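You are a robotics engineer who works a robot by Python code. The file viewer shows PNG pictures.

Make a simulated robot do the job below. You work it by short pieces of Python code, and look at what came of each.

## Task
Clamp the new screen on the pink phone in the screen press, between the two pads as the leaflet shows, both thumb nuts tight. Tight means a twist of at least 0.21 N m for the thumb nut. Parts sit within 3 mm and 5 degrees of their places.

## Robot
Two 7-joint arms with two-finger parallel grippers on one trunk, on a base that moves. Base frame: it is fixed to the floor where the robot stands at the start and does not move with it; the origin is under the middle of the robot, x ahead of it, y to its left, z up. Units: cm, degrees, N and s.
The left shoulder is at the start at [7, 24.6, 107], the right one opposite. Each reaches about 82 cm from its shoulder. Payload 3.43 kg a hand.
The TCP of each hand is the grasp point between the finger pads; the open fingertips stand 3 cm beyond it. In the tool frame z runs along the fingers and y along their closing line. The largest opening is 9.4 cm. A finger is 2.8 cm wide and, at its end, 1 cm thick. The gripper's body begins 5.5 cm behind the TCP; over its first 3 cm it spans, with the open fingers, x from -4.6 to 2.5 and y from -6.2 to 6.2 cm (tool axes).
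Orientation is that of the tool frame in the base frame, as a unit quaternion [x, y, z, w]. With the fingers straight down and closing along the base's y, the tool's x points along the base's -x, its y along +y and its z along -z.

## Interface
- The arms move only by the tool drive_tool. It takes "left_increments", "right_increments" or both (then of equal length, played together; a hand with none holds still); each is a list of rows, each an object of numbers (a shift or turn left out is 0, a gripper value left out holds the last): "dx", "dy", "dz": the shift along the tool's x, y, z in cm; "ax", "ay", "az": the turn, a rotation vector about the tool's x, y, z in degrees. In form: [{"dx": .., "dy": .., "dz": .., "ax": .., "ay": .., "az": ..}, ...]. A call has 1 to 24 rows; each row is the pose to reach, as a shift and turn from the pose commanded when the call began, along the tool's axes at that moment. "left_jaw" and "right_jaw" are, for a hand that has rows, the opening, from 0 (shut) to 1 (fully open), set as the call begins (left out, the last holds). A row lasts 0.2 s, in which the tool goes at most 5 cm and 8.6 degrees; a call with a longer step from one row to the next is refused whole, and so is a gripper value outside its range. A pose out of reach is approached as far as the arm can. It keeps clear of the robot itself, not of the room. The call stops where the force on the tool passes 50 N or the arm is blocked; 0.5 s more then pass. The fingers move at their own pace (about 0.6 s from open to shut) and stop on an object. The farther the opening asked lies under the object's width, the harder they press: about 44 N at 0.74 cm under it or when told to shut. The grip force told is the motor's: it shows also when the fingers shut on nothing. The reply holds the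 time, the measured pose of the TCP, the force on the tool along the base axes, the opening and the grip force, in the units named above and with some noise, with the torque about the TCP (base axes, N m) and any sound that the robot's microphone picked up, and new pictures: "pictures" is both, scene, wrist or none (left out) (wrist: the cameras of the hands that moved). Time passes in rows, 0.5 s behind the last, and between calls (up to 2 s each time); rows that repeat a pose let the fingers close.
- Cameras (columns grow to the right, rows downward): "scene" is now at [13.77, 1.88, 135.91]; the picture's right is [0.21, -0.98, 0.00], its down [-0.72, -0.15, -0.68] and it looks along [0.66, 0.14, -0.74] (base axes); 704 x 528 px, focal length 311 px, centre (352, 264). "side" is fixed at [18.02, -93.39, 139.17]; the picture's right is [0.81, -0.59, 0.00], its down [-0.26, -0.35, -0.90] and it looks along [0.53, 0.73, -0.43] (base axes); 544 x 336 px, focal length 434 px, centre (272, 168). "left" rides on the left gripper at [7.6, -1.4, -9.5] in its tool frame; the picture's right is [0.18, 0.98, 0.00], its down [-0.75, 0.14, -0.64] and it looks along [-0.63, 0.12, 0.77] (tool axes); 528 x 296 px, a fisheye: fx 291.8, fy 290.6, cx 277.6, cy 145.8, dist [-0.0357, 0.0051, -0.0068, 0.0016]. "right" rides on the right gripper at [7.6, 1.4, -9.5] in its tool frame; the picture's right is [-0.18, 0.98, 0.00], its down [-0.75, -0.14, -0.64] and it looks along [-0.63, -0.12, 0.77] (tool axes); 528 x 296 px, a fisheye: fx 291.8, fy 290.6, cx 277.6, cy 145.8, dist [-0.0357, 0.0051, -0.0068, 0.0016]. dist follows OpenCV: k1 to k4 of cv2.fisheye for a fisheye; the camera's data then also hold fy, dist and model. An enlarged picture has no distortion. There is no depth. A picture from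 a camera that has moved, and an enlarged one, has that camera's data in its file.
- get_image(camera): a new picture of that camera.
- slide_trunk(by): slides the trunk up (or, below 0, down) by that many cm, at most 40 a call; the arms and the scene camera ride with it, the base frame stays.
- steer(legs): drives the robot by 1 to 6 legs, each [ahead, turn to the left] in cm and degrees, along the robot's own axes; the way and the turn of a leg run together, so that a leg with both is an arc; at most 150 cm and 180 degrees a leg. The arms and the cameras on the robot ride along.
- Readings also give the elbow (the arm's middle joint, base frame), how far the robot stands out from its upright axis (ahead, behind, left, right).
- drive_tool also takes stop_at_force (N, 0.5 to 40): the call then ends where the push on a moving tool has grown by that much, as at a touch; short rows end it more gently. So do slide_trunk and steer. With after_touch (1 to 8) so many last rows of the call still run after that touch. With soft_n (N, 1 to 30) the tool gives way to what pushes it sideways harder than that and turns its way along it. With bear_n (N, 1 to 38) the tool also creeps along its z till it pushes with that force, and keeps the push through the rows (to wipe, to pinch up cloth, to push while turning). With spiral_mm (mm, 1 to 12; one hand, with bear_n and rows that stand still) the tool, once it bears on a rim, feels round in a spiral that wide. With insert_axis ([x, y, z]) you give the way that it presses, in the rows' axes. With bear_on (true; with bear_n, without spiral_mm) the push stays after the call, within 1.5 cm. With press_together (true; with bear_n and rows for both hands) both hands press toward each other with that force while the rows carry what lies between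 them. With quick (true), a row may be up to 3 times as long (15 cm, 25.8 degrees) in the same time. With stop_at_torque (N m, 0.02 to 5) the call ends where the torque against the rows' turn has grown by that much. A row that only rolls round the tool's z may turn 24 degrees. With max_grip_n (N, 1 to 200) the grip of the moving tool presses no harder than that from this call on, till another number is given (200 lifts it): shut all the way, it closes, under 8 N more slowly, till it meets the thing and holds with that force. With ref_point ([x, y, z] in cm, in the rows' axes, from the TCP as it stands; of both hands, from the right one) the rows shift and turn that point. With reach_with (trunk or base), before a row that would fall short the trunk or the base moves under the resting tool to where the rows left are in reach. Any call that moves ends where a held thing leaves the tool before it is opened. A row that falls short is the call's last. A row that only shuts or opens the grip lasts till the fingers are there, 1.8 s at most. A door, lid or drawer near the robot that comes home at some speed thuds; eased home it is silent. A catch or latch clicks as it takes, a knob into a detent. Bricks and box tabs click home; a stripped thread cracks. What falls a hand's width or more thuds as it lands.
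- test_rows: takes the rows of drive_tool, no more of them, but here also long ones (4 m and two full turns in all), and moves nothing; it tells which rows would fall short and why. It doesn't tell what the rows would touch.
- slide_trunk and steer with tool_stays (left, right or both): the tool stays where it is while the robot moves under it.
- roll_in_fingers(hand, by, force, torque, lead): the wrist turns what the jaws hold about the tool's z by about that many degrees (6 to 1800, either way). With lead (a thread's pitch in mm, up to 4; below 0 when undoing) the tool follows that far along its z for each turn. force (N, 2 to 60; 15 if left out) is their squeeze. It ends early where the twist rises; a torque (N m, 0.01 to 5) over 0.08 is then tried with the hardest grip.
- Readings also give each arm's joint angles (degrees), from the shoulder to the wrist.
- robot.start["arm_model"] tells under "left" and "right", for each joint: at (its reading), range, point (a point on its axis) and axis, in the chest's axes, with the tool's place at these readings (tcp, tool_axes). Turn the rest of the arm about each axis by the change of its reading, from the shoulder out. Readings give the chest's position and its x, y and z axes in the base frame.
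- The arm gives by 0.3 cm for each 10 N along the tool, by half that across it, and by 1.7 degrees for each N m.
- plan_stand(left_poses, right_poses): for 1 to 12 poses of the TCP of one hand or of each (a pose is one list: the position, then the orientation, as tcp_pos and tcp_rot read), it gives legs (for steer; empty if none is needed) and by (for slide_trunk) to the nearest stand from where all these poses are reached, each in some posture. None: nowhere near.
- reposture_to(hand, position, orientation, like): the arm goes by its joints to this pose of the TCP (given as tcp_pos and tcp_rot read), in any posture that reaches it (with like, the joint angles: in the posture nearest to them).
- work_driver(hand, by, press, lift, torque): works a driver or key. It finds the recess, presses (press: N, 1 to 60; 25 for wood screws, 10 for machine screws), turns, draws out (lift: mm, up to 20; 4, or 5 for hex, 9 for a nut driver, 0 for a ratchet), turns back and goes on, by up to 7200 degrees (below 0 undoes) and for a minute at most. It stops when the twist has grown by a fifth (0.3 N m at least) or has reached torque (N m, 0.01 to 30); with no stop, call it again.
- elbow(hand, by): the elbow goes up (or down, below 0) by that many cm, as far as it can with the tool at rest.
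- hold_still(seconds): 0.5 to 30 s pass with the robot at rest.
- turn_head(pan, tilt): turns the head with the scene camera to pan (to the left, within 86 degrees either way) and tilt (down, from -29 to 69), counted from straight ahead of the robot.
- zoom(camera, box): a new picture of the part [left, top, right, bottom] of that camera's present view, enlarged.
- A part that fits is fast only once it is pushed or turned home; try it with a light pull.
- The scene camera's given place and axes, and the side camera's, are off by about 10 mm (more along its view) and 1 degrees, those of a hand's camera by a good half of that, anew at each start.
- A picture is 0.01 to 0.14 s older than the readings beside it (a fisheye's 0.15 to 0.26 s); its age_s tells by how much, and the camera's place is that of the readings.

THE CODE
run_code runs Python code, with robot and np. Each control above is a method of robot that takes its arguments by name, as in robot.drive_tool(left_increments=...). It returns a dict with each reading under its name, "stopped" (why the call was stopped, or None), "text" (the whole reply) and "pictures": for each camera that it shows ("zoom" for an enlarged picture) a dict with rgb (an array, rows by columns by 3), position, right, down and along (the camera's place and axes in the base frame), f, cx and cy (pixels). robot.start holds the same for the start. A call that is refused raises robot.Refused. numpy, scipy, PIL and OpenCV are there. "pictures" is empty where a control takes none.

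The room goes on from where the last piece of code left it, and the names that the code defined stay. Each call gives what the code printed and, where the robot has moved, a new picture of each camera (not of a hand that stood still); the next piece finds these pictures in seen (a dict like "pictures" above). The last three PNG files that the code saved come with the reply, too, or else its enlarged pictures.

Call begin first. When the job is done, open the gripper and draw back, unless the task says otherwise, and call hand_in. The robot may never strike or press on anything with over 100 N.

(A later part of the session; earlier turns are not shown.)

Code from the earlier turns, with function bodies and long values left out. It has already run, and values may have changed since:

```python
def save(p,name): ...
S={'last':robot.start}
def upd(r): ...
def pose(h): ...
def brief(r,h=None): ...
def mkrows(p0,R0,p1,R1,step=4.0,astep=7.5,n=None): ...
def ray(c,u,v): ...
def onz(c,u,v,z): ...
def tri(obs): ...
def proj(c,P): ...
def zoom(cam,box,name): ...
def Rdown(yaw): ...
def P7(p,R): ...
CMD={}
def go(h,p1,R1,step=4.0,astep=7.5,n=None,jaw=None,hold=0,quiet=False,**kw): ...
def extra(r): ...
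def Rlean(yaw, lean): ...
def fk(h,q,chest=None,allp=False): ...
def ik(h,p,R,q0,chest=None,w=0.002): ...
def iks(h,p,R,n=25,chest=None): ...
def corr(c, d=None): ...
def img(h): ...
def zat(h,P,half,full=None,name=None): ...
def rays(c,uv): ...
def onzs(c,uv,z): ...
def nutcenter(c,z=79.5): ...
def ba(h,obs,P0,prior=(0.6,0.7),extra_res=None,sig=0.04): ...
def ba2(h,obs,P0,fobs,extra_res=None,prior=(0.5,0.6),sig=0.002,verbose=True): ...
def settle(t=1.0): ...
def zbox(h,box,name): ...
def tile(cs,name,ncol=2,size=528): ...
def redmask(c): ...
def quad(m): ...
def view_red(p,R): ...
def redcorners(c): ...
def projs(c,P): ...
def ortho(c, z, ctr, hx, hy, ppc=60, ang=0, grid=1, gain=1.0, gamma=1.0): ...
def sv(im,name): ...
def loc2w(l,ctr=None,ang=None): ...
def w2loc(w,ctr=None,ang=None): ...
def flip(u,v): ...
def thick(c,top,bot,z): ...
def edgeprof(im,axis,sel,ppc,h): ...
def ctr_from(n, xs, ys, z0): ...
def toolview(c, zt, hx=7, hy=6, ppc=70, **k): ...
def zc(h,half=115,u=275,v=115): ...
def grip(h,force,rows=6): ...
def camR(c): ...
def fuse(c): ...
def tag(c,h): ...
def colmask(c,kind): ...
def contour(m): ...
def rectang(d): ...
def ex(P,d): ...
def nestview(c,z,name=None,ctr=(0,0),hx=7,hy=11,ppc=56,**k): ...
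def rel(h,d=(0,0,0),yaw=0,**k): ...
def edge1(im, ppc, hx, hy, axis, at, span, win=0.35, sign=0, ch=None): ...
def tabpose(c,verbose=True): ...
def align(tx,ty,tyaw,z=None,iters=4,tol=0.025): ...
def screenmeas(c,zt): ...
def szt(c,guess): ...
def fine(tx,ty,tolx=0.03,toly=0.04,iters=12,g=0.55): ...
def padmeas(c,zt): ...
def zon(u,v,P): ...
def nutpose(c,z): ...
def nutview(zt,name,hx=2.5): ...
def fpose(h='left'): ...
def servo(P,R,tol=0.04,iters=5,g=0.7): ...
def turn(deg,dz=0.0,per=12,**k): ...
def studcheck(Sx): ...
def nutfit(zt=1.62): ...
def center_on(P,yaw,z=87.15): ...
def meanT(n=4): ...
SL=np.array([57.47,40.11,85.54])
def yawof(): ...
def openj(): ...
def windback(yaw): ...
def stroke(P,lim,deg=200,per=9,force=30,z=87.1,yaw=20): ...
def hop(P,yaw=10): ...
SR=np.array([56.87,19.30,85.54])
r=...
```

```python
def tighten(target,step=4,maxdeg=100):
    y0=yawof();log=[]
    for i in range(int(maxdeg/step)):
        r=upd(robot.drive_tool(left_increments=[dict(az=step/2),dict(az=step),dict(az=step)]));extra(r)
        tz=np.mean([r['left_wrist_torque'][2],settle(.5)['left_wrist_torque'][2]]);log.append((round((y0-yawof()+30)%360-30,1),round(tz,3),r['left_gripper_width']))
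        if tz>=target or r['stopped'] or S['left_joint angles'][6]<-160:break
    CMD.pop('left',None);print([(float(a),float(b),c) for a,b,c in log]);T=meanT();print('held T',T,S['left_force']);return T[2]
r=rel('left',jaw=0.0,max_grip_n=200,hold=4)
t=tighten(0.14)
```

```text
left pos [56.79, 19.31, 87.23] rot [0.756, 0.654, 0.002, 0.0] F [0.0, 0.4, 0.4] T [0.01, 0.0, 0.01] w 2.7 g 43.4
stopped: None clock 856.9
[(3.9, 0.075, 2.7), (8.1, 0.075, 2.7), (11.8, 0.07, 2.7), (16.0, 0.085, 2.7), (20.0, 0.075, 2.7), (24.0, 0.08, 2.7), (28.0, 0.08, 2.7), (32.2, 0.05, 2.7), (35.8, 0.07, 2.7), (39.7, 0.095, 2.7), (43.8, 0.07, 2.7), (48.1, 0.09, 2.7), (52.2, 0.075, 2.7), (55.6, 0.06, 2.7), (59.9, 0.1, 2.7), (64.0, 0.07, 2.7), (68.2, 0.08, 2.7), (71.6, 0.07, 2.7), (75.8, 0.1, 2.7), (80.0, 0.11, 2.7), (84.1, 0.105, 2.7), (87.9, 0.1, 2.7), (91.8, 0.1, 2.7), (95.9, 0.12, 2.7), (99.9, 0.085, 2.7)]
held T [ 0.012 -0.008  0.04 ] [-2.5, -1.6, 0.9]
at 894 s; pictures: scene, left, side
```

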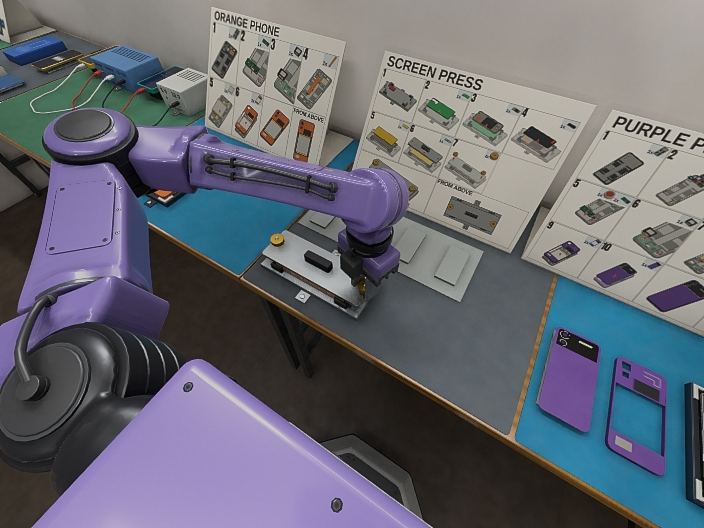

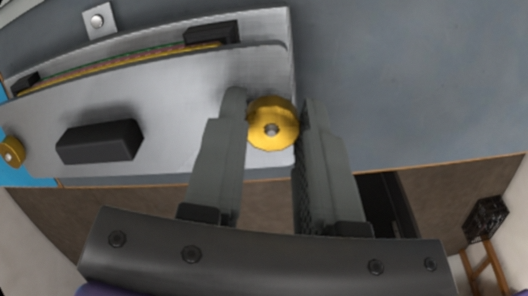

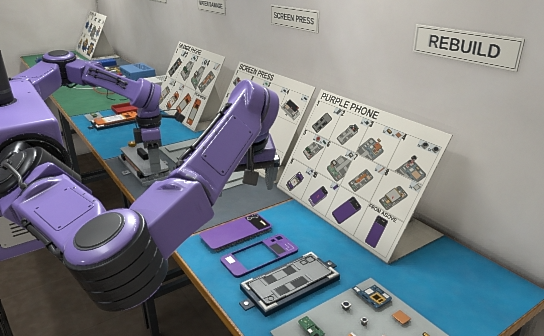

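```python
def tighten(target,step=6,maxdeg=200):
    y0=yawof();log=[];prev=0
    for i in range(int(maxdeg/step)):
        r=upd(robot.drive_tool(left_increments=[dict(az=step/3),dict(az=2*step/3),dict(az=step)]));extra(r)
        tz=r['left_wrist_torque'][2];log.append((round((y0-yawof()+30)%360-30),tz))
        if (tz+prev)/2>=target or tz>target+0.06 or r['stopped'] or S['left_joint angles'][6]<-160:break
        prev=tz
    CMD.pop('left',None);print([(int(a),float(b)) for a,b in log],'w',r['left_gripper_width'],'F',r['left_force']);return log
def regrip(P,yaw,z=87.05):
    openj();windback(yaw);center_on(P,yaw,z);grip('left',200)
hop(SL,20);regrip(SL,20)
log=tighten(0.13)
nutview(1.72,'a')
```

```text
at [57.42 40.12 87.11] tilt [0.17 0.16] j7 89.3
left pos [57.44, 40.14, 87.15] rot [-0.177, 0.984, 0.001, 0.001] F [-1.5, 2.4, 0.7] T [0.02, -0.05, 0.13] w 2.51 g 43.5
stopped: None clock 907.3
[(6, 0.16), (12, 0.2)] w 2.51 F [-1.9, 2.9, 3.9]
at 909 s; pictures: scene, left, side, a.png
```

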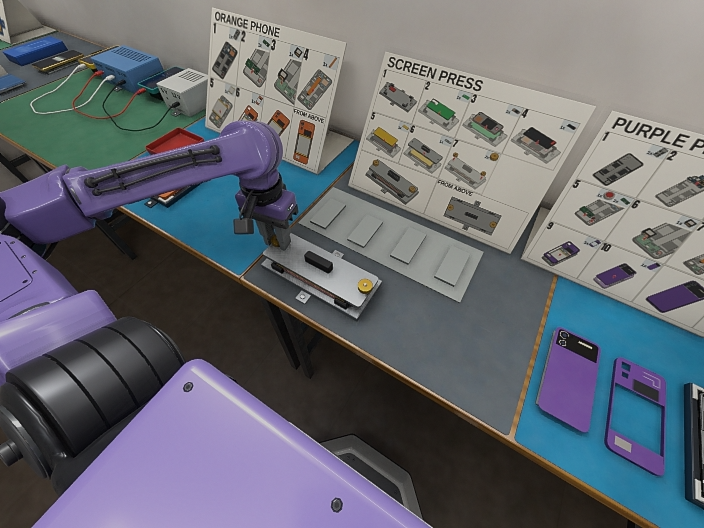

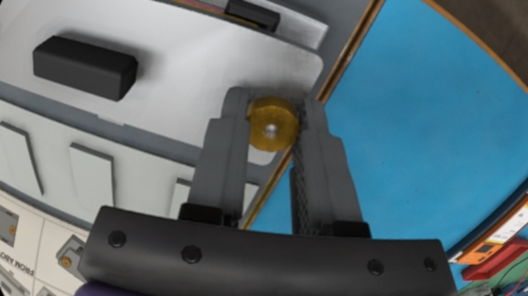

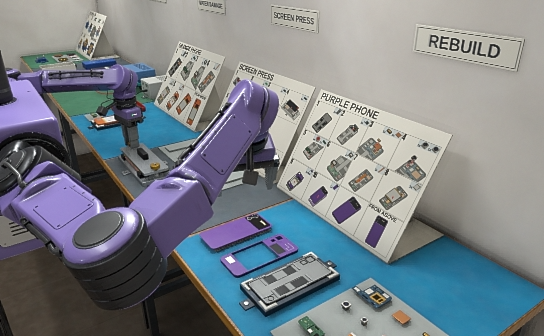

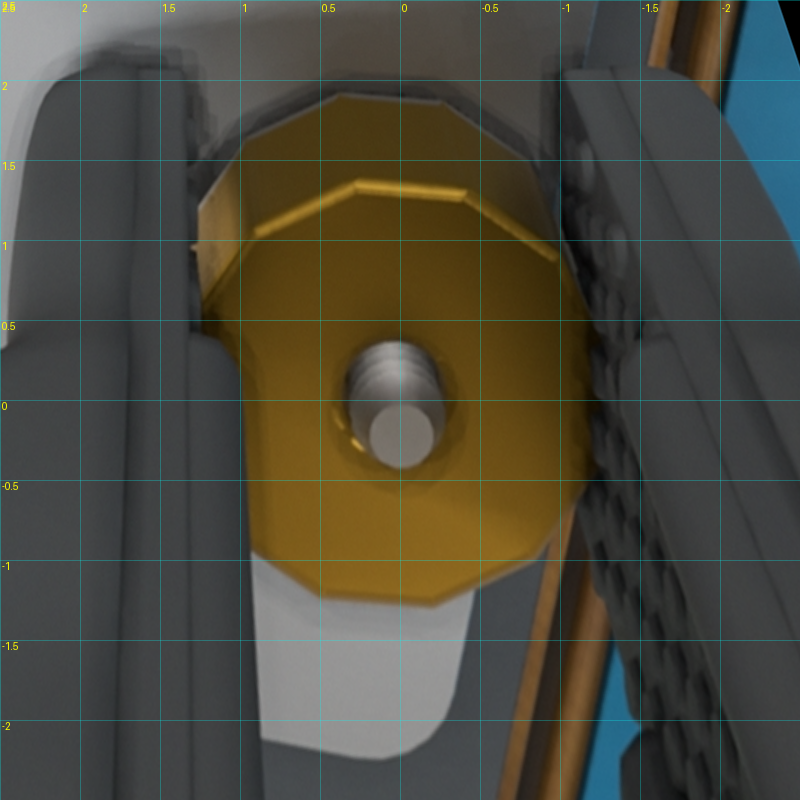

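```python
print(meanT(3))
log=tighten(0.21,step=4,maxdeg=32)
hop(SR,10);regrip(SR,10)
log=tighten(0.22)
nutview(1.72,'a')
```

```text
[-0.007  0.037  0.073]
[(4, 0.18), (8, 0.17), (12, 0.17), (16, 0.17), (20, 0.15), (24, 0.16), (28, 0.16), (32, 0.19)] w 2.51 F [-2.7, 2.8, 1.2]
at [56.89 19.39 87.02] tilt [ 0.06 -0.14] j7 97.7
left pos [56.77, 19.27, 87.02] rot [-0.087, 0.996, 0.003, -0.001] F [-0.4, 0.5, -0.4] T [-0.08, -0.02, -0.07] w 2.54 g 44.1
stopped: None clock 932.1
[(6, 0.16), (11, 0.17), (17, 0.18), (23, 0.14), (30, 0.21), (36, 0.17), (42, 0.18), (47, 0.21), (53, 0.22), (59, 0.2), (66, 0.23), (71, 0.18), (77, 0.19), (82, 0.72)] w 2.53 F [1.9, 0.4, 0.0]
at 946 s; pictures: scene, left, side, a.png
```

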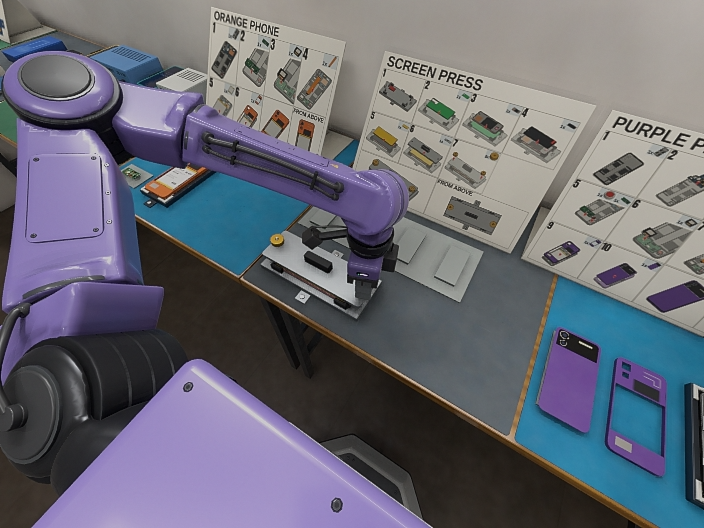

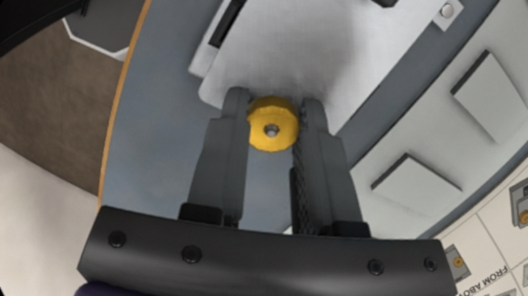

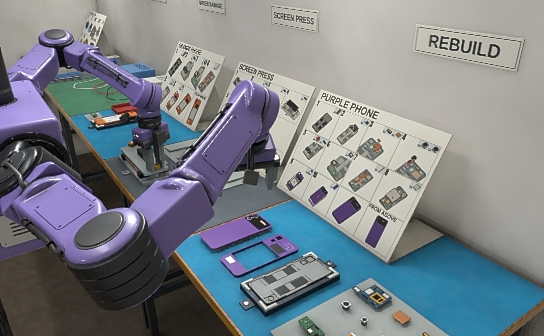

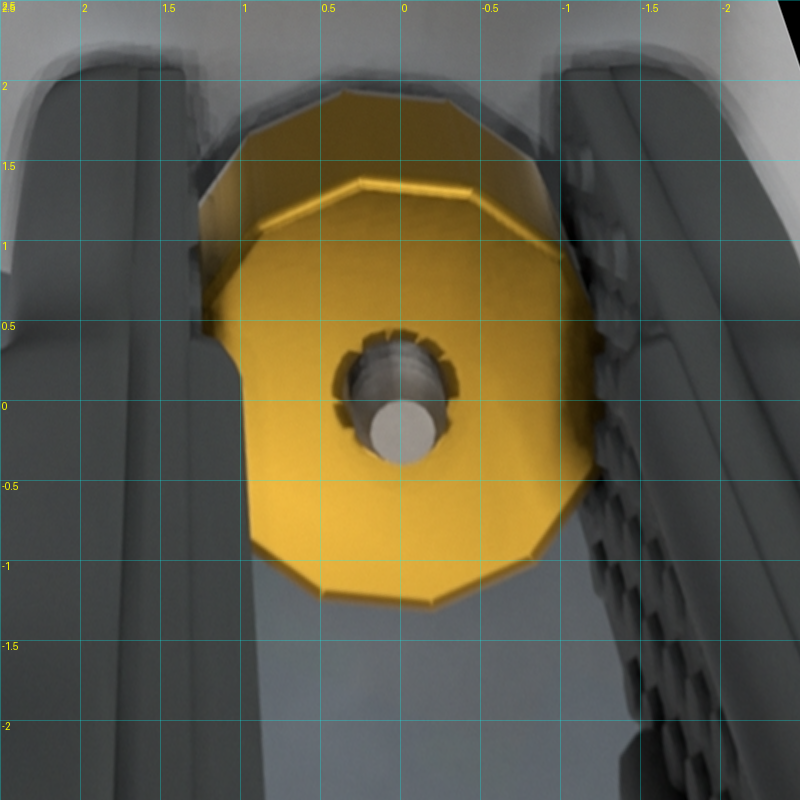

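```python
r=settle(.5);print(r['left_wrist_torque']);extra(r)
openj();extra(S['last'])
hop(SL,20);regrip(SL,20)
def tighten2(target,step=2,maxdeg=200):
    y0=yawof();log=[]
    for i in range(int(maxdeg/step)):
        r=upd(robot.drive_tool(left_increments=[dict(az=step/2),dict(az=step)]));extra(r)
        tz=r['left_wrist_torque'][2];log.append((round((y0-yawof()+30)%360-30),tz))
        if tz>=target or r['stopped'] or S['left_joint angles'][6]<-160:break
    CMD.pop('left',None);print([(int(a),float(b)) for a,b in log],'w',r['left_gripper_width'],'F',r['left_force']);return log
log=tighten2(0.32,step=2,maxdeg=160)
print(meanT(3))
nutview(1.72,'a')
```

```text
[0.01, -0.03, 0.71]
at [57.43 40.05 87.05] tilt [ 0.33 -0.05] j7 89.8
left pos [57.45, 40.1, 87.01] rot [-0.176, 0.984, -0.002, 0.002] F [0.2, 0.5, 0.1] T [0.05, 0.01, 0.07] w 2.55 g 44.0
stopped: None clock 960.1
[(2, 0.22), (4, 0.25), (6, 0.28), (8, 0.22), (9, 0.25), (12, 0.33)] w 2.55 F [-5.4, -2.5, 0.5]
[-0.133  0.177  0.13 ]
at 966 s; pictures: scene, left, side, a.png
```

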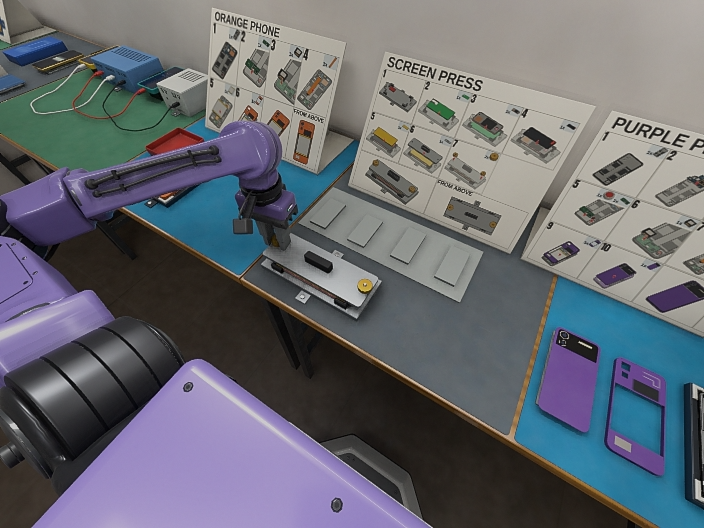

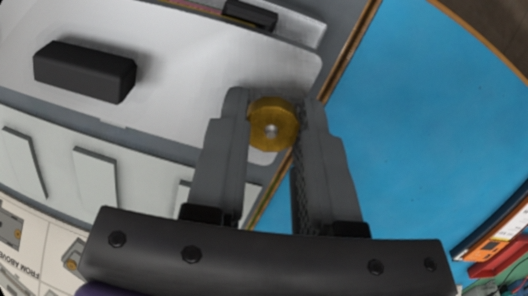

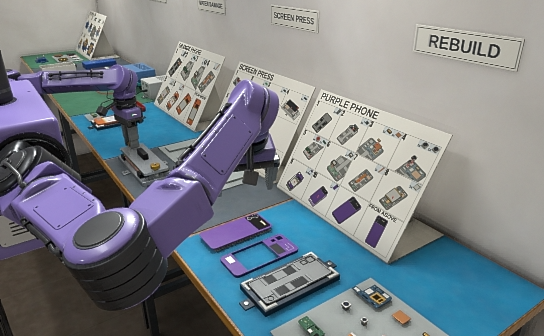

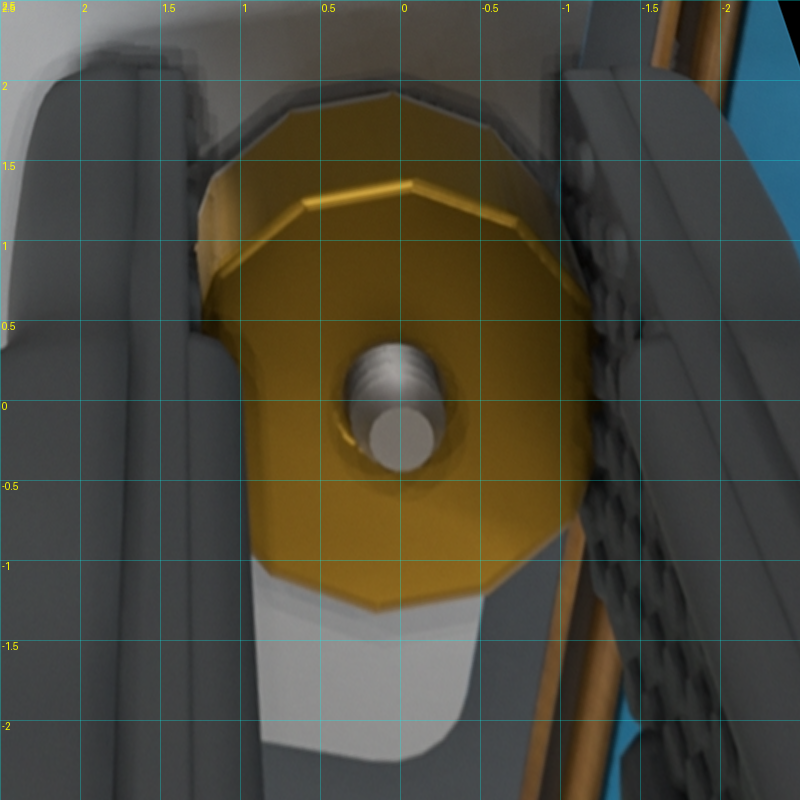

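```python
def tighten3(step=2,maxdeg=120,hold=0.28):
    y0=yawof();log=[];done=False
    for i in range(int(maxdeg/step)):
        r=upd(robot.drive_tool(left_increments=[dict(az=step/2),dict(az=step)]));extra(r)
        tz=r['left_wrist_torque'][2];e=[round((y0-yawof()+30)%360-30),tz]
        if tz>=0.3:
            settle(1.0);th=float(meanT(2)[2]);e.append(th);done=th>=hold
        log.append(e)
        if done or tz>0.6 or r['stopped'] or S['left_joint angles'][6]<-160:break
    CMD.pop('left',None);print(log,'w',r['left_gripper_width'],'F',r['left_force']);return done
openj();center_on(SL,yawof(),87.03);grip('left',200)
done=tighten3()
print(done,meanT(4))
nutview(1.72,'a')
```

```text
at [57.51 40.12 86.98] tilt [ 0.15 -0.26] j7 77.6
left pos [57.5, 40.12, 86.98] rot [-0.075, 0.997, 0.001, -0.001] F [-0.1, -0.1, 0.6] T [-0.13, 0.03, 0.07] w 2.51 g 43.4
stopped: None clock 974.1
[[2, 0.17], [4, 0.27], [6, 0.29], [8, 0.19], [10, 0.27], [12, 0.27], [14, 0.26], [16, 0.27], [18, 0.27], [20, 0.3, 0.09], [22, 0.3, 0.065], [24, 0.28], [26, 0.29], [28, 0.26], [30, 0.31, 0.085], [32, 0.29], [34, 0.33, 0.07], [36, 0.25], [38, 0.22], [40, 0.24], [42, 0.3, 0.01], [44, 0.31, 0.08], [46, 0.26], [48, 0.29], [50, 0.3, 0.075], [52, 0.29], [54, 0.33, 0.09], [56, 0.28], [58, 0.35, 0.105], [60, 0.31, 0.06], [62, 0.35, 0.1], [64, 0.32, 0.085], [66, 0.34, 0.085], [68, 0.31, 0.085], [70, 0.34, 0.115], [72, 0.27], [74, 0.36, 0.06], [76, 0.36, 0.08], [78, 0.33, 0.095], [80, 0.35, 0.075], [82, 0.39, 0.08], [84, 0.37, 0.06], [85, 0.36, 0.095], [87, 0.34, 0.105], [89, 0.38, 0.095], [92, 0.37, 0.1], [93, 0.33, 0.08], [95, 0.39, 0.11], [98, 0.36, 0.105], [99, 0.38, 0.075], [102, 0.33, 0.11], [103, 0.36, 0.11], [105, 0.29], [108, 0.33, 0.12], [109, 0.41, 0.105], [111, 0.38, 0.115], [113, 0.42,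 0.13], [115, 0.41, 0.085], [117, 0.42, 0.105], [119, 0.4, 0.1]] w 2.5 F [2.2, -0.6, -1.9]
False [ 0.005 -0.022  0.105]
at 1098 s; pictures: scene, left, side, a.png
```

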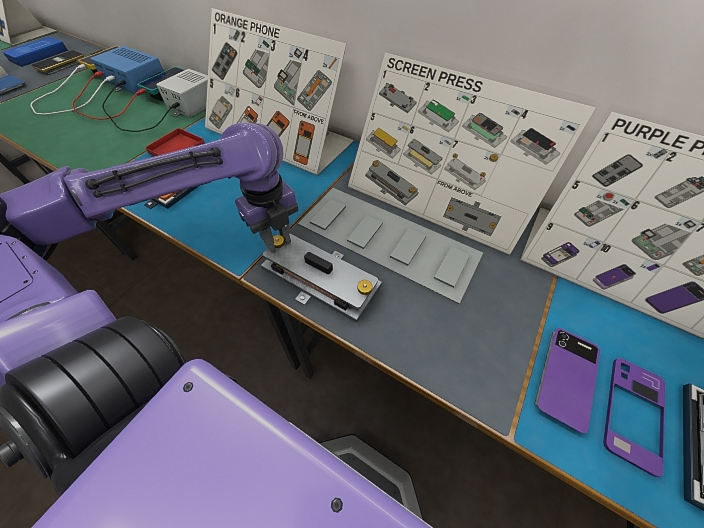

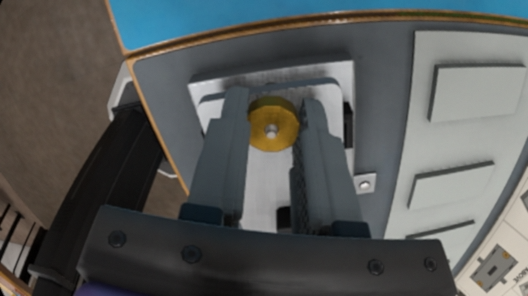

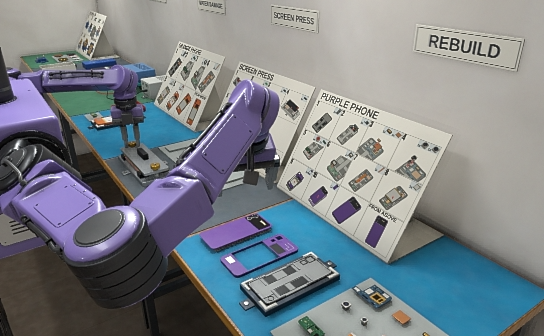

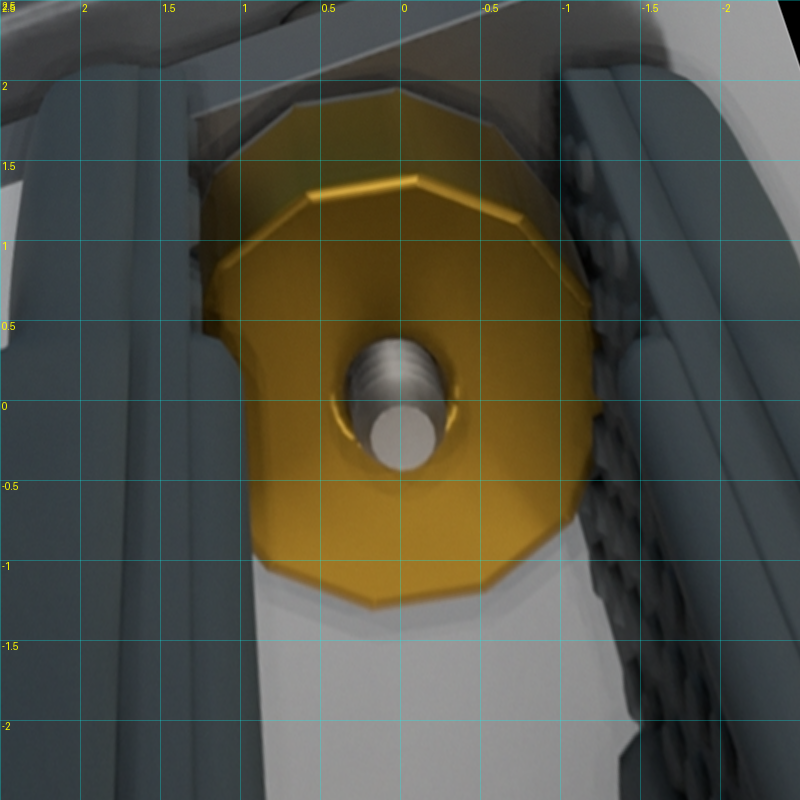

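```python
print(pose('left')[0], yawof(), S['left_joint angles'])
hop(SR,10)
print(S['text'])
```

```text
[57.51 40.13 86.99] -111.50799175421088 [154.1, 92.8, 24.6, 123.1, -57.6, -110.1, -42.2]
Traceback (most recent call last):
  File "code118", line 3, in <module>
    print(S['text'])
          ~^^^^^^^^
KeyError: 'text'
at 1108 s; pictures: scene, left, side
```

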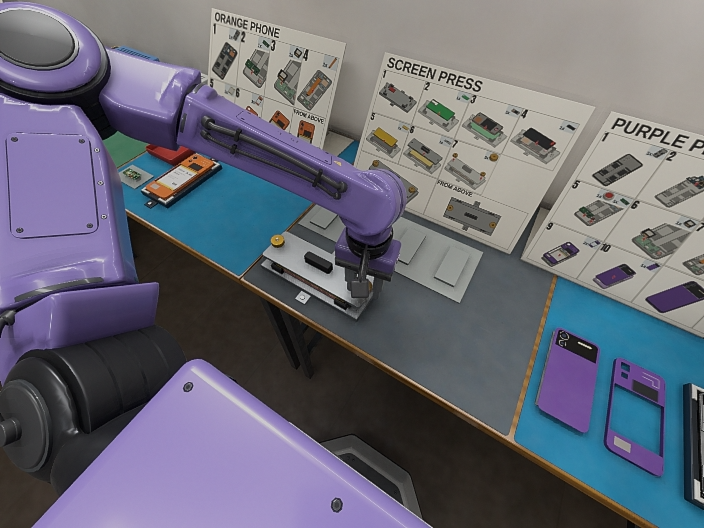

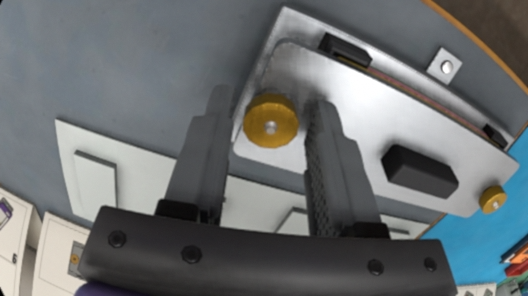

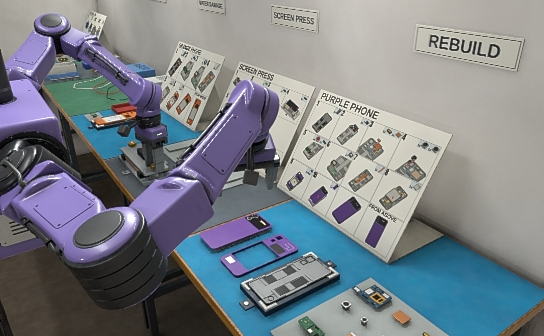

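```python
center_on(SR,10,87.05)
print('T open',meanT(3))
grip('left',200)
print('T gripped',meanT(3))
log=tighten2(0.33,step=1,maxdeg=8)
print('T after',meanT(3))
```

```text
at [56.86 19.23 87.11] tilt [-0.13 -0.07] j7 98.2
T open [ 0.01  -0.003  0.003]
left pos [56.94, 19.28, 87.0] rot [-0.09, 0.996, 0.001, -0.002] F [-0.7, 1.4, 0.2] T [0.09, 0.01, 0.06] w 2.63 g 44.1
stopped: None clock 1113.1
T gripped [0.077 0.003 0.027]
[(0, 0.44)] w 2.63 F [-0.6, 3.3, 0.5]
T after [ 0.033 -0.023  0.423]
at 1117 s; pictures: scene, left, side
```

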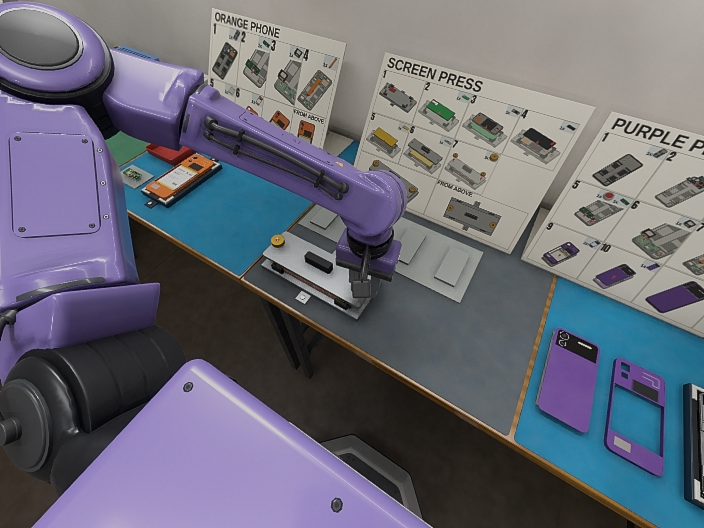

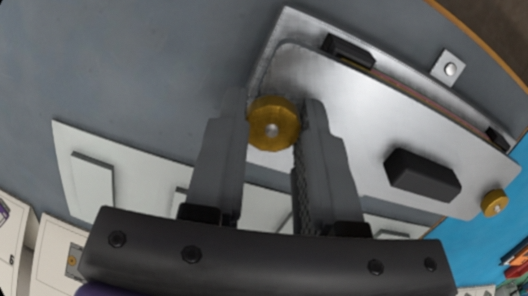

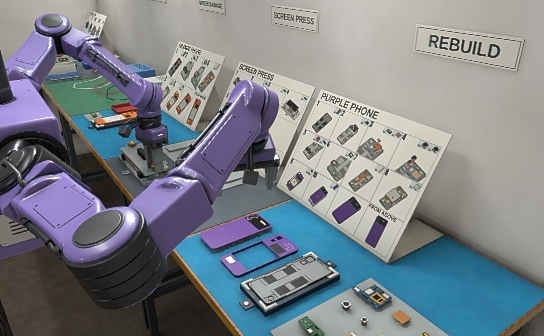

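```python
openj()
p,Rm=pose('left');go('left',p+[0,0,4.5],Rm,step=1.2,quiet=True)
print(SL,SR)
```

```text
[57.47 40.11 85.54] [56.87 19.3  85.54]
at 1119 s; pictures: scene, left, side
```

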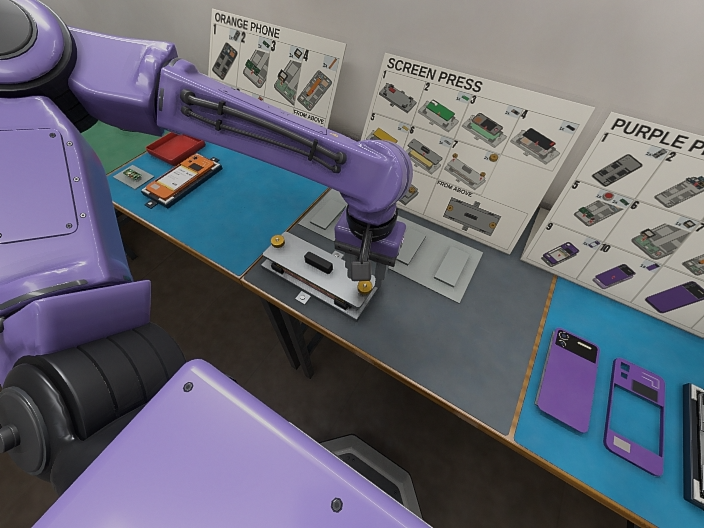

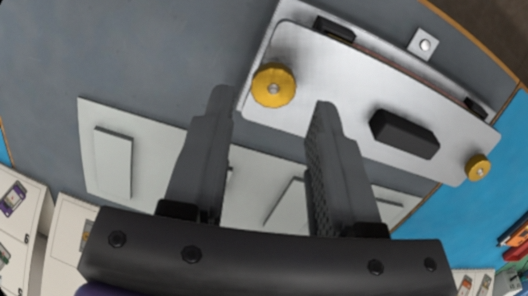

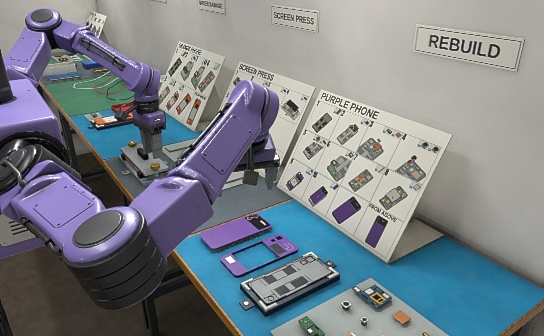

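```python
def look(P,name,lean=30):
    go('left',np.array(P)+[-3,0,5],Rlean(0,lean),step=2,jaw=1,quiet=True);settle(1.0)
    c=zat('left',np.array(P)+[0,0,-.7],26,name=name);print(pose('left')[0],S['left_joint angles'],S['left_force']);return c
go('left',[54,19.3,94],Rlean(0,30),step=2,jaw=1,quiet=True)
cR=look(SR,'nutR')
go('left',[54,19.3,93],Rlean(0,30),step=2,quiet=True)
go('left',[54.5,40.1,93],Rlean(0,30),step=3,quiet=True)
cL=look(SL,'nutL')
```

```text
>> left hand out of reach, approached as far as the arm can: row 4 (row 4: joint 4 at its end (1 is at the shoulder); short by 0.6 cm and 4.0 degrees)
  >> left hand out of reach, approached as far as the arm can: row 1 (row 1: joint 4 at its end (1 is at the shoulder); short by 1.4 cm and 5.0 degrees)
[54.99 19.24 93.22] [147.2, 53.0, 43.5, 143.8, -67.8, -76.8, 108.0] [0.2, -0.2, -0.3]
  >> left hand out of reach, approached as far as the arm can: row 1 (row 1: joint 4 at its end (1 is at the shoulder); short by 0.6 cm and 5.0 degrees)
  >> left hand out of reach, approached as far as the arm can: row 1 (row 1: joint 4 at its end (1 is at the shoulder); short by 2.7 cm and 1.0 degrees)
  >> left hand out of reach, approached as far as the arm can: row 1 (row 1: joint 4 at its end (1 is at the shoulder); short by 1.6 cm and 1.0 degrees)
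[55.34 19.86 93.15] [147.7, 54.4, 42.3, 143.9, -68.7, -77.3, 107.2] [0.0, 0.2, 0.0]
at 1124 s; pictures: scene, left, side, nutR.png, nutL.png
```

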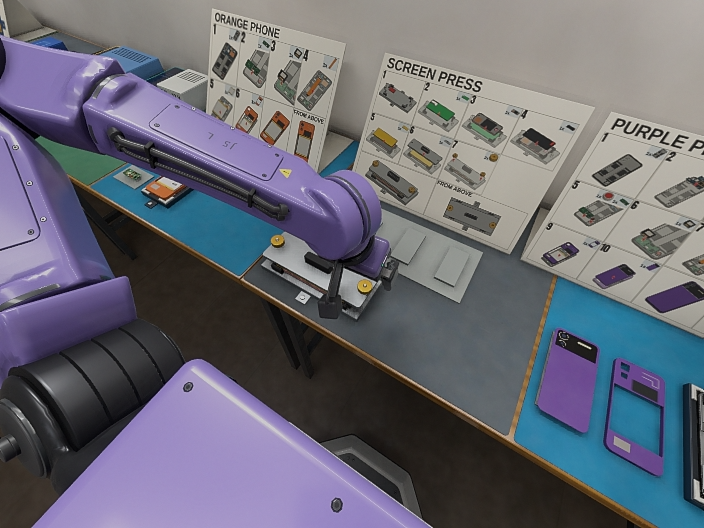

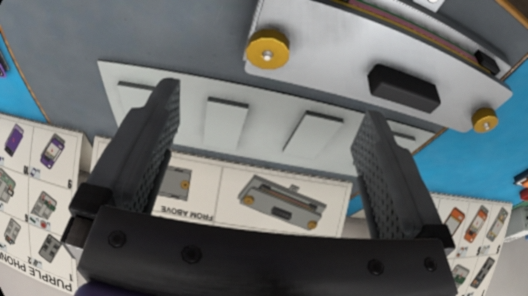

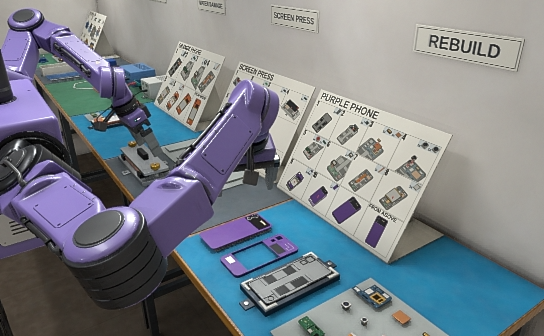

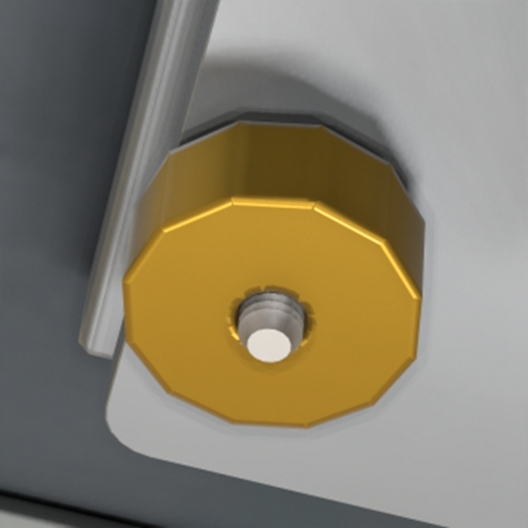

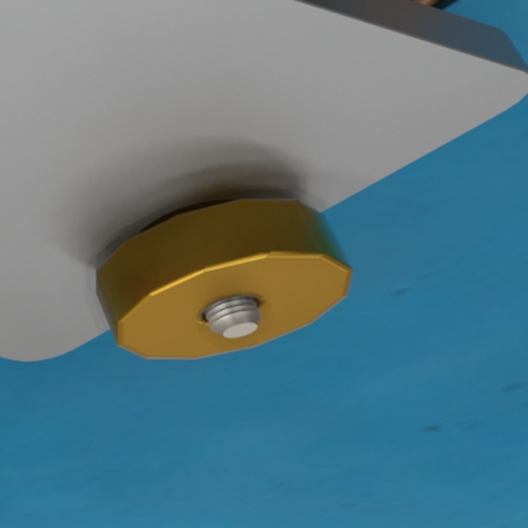

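```python
CMD.pop('left',None)
go('left',[56.87,19.3,93],Rdown(10),step=2,quiet=True)
def look(P,name):
    go('left',np.array(P)+[-2.5,0,4.2],Rdown(10),step=2,jaw=1,quiet=True);settle(1.0)
    c=zat('left',np.array(P)+[0,0,-.7],24,name=name);print(pose('left')[0],S['left_joint angles'],S['left_force']);return c
cR2=look(SR,'nutR2')
go('left',[56,19.3,92],Rdown(10),step=2,quiet=True)
go('left',[56.5,40.1,92],Rdown(10),step=3,quiet=True)
cL2=look(SL,'nutL2')
```

```text
[54.5  19.31 89.88] [138.6, 48.6, 43.0, 132.4, -48.7, -77.8, 100.6] [0.1, -0.4, 0.1]
[54.83 40.01 89.56] [150.0, 100.4, 34.7, 127.9, -51.7, -122.9, 86.5] [0.0, -0.3, -0.1]
at 1133 s; pictures: scene, left, side, nutR2.png, nutL2.png
```

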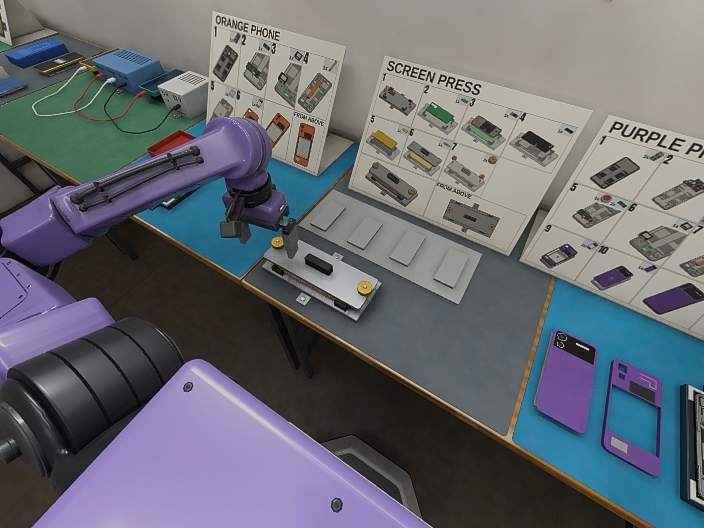

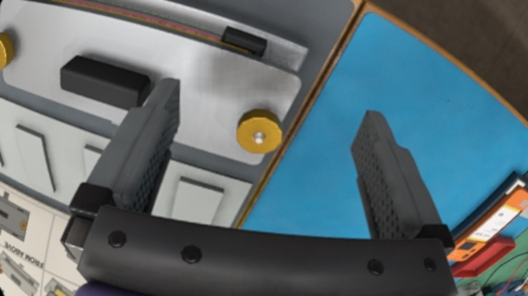

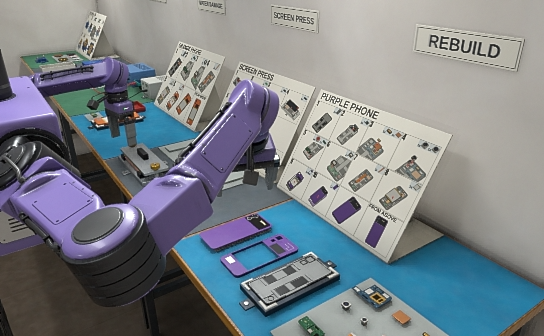

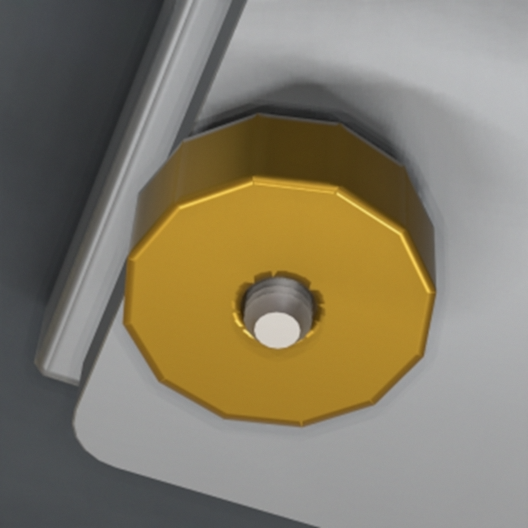

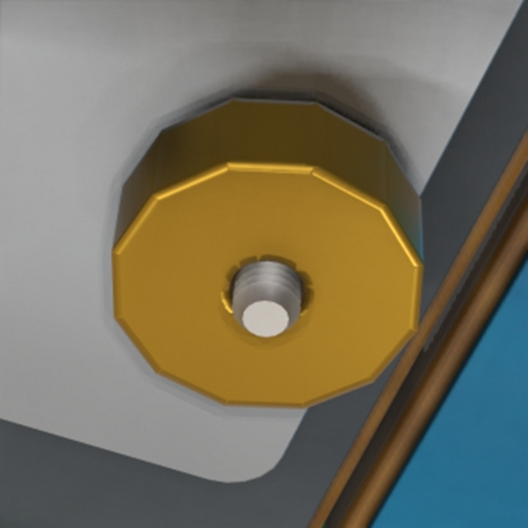

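```python
go('left',[SL[0],SL[1],89.5],Rdown(10),step=1.5,jaw=0.42,quiet=True,hold=2)
go('left',[SL[0],SL[1],87.2],Rdown(10),step=.4,stop_at_force=4,quiet=True)
center_on(SL,10,87.05)
print('T open',meanT(2))
grip('left',200)
print('T gripped',meanT(3))
c=nutview(1.8,'nl0.png') if False else robot.zoom(camera='left',box=[215,65,335,185])['pictures']['zoom']
save(c,'nl0.png')
```

```text
at [57.45 40.2  87.08] tilt [0.1  0.17] j7 77.8
T open [-0.005 -0.025  0.02 ]
left pos [57.46, 40.05, 87.04] rot [-0.083, 0.997, 0.002, 0.002] F [-0.8, 2.2, 0.4] T [0.02, 0.03, 0.05] w 2.64 g 43.9
stopped: None clock 1141.8
T gripped [ 0.08  -0.003 -0.007]
at 1143 s; pictures: scene, left, side, nl0.png
```

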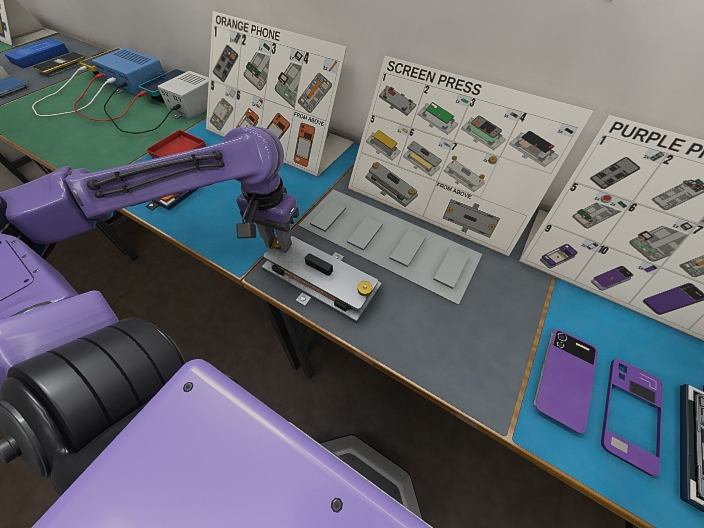

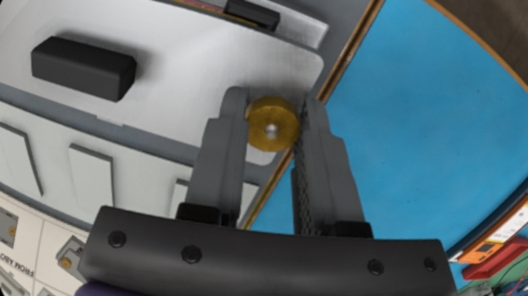

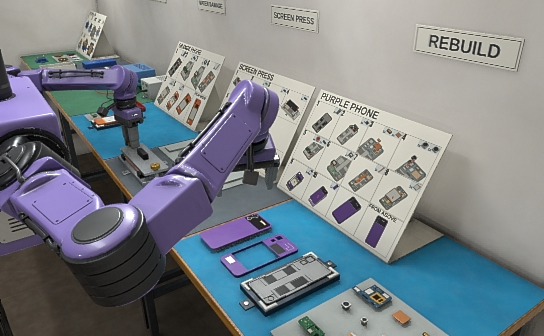

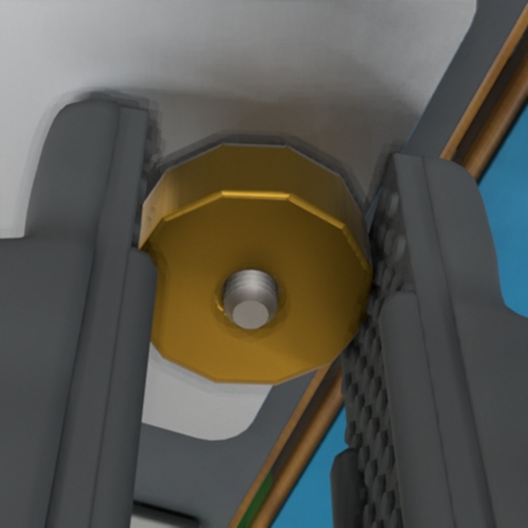

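```python
def probe(a,n=6):
    r=upd(robot.drive_tool(left_increments=[dict(az=a)]));extra(r);CMD.pop('left',None)
    out=[(r['left_wrist_torque'][2],r['left_joint angles'][6])]
    for i in range(n):
        r=settle(.5);extra(r);out.append((r['left_wrist_torque'][2],r['left_joint angles'][6]))
    print(a,out)
probe(1);probe(1);probe(2)
print(r['text'] if 'r' in dir() else '')
```

```text
1 [(0.2, 77.8), (0.2, 77.6), (0.12, 77.4), (0.17, 77.4), (0.12, 77.3), (0.09, 77.3), (0.1, 77.3)]
1 [(0.32, 76.8), (0.2, 76.5), (0.11, 76.4), (0.12, 76.4), (0.11, 76.3), (0.1, 76.3), (0.13, 76.3)]
2 [(0.41, 74.9), (0.18, 74.4), (0.14, 74.3), (0.11, 74.3), (0.15, 74.2), (0.12, 74.2), (0.12, 74.2)]
clock: 946.7
left_tcp_pos: [56.82, 19.25, 87.01]
left_tcp_rot: [0.592, 0.806, 0.003, -0.002]
left_force: [1.3, 0.6, -0.1]
left_mean force: [1.45, 1.01, 0.08]
left_wrist_torque: [0.01, -0.03, 0.71]
left_gripper_width: 2.53
left_finger_force: 44.0
left_joint angles: [122.2, 52.2, 54.6, 127.5, -54.9, -85.5, 21.7]
left_elbow: [43.14, 48.02, 116.2]
right_tcp_pos: [58.01, -27.96, 99.8]
right_tcp_rot: [-0.56, 0.8, 0.126, 0.177]
right_force: [-0.2, -0.9, -0.9]
right_mean force: [0.12, -0.17, -0.09]
right_wrist_torque: [-0.02, -0.01, 0.0]
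right_gripper_width: 9.41
right_finger_force: 0.0
right_joint angles: [126.2, 86.4, 70.4, 120.6, -34.0, -99.7, -5.3]
right_elbow: [26.57, -50.93, 108.88]
trunk travel left (down, up): [-65.2, 18.8]
robot x, y, heading: [16.8, 3.1, -1.7]
stands out: [48.4, 27.2, 53.5, 60.0]
chest position: [17.0, 2.89, 107.15]
chest axes: [[0.9995, -0.0317, -0.0006], [0.0317, 0.9995, -0.0002], [0.0006, 0.0001, 1.0]]
head pan, tilt: [32.0, 54.9]
at 1154 s; pictures: scene, left, side
```

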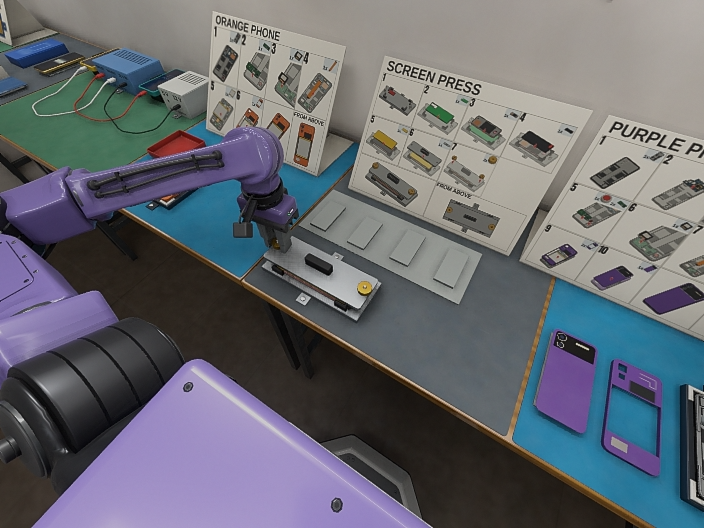

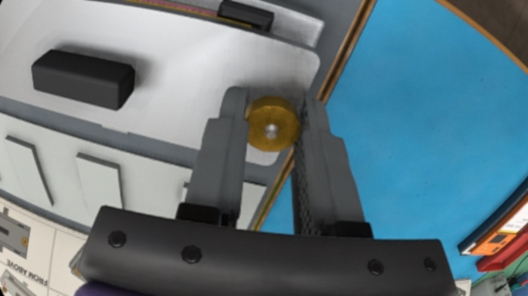

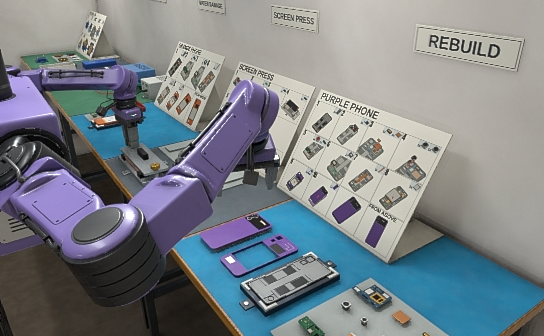

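```python
HIST=[]
def creep_run(total=60,seg=20,step=2,cap=0.6,want=0.28):
    for s in range(int(total/seg)):
        pk=[];stop=False
        for i in range(int(seg/step)):
            r=upd(robot.drive_tool(left_increments=[dict(az=step/2),dict(az=step)]));extra(r)
            pk.append(r['left_wrist_torque'][2])
            if pk[-1]>=cap or r['stopped'] or 'sound' in r['text'].lower() or S['left_joint angles'][6]<-160: stop=True;break
        CMD.pop('left',None)
        settle(1.5);pl=float(meanT(6)[2])
        HIST.append((round(yawof(),1),round(float(np.mean(pk)),3),max(pk),pl))
        print('yaw',HIST[-1][0],'moving',HIST[-1][1],'peak',max(pk),'rest',pl,'w',r['left_gripper_width'],'F',r['left_force'],'j7',S['left_joint angles'][6])
        if stop or pl>=want: return True
    return False
creep_run(60)
```

```text
yaw -14.0 moving 0.344 peak 0.42 rest 0.112 w 2.69 F [0.1, -1.2, -0.5] j7 53.8
yaw -33.7 moving 0.066 peak 0.25 rest 0.123 w 2.51 F [-0.3, -0.5, 0.5] j7 34.2
yaw -41.0 moving 0.49 peak 0.7 rest 0.625 w 2.49 F [-0.7, 0.7, 2.8] j7 26.8
at 1188 s; pictures: scene, left, side
```

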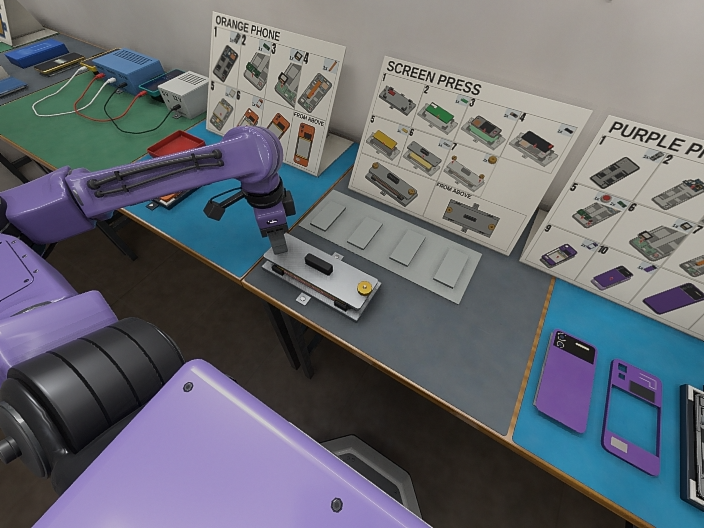

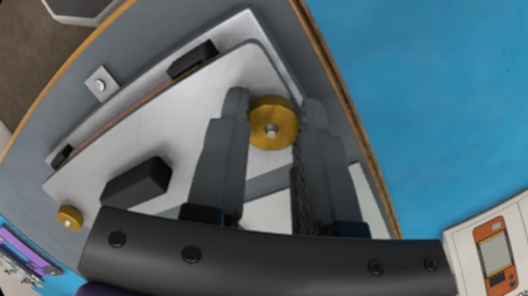

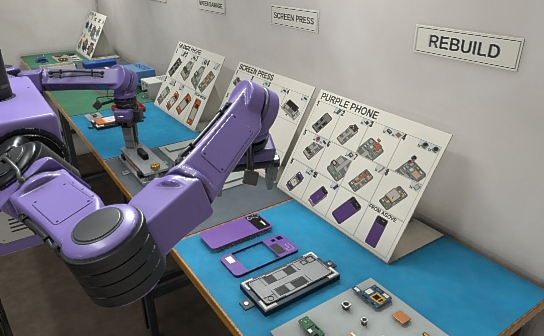

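```python
c=robot.zoom(camera='left',box=[215,65,335,185])['pictures']['zoom'];save(c,'nl1.png')
print(meanT(6), S['left_joint angles'][6], S['left_gripper_width'])
print(meanT(6), S['left_joint angles'][6], S['left_gripper_width'])
```

```text
[-0.013  0.035  0.617] 26.8 2.49
[0.005 0.04  0.582] 26.7 2.49
at 1194 s; pictures: scene, side, nl1.png
```

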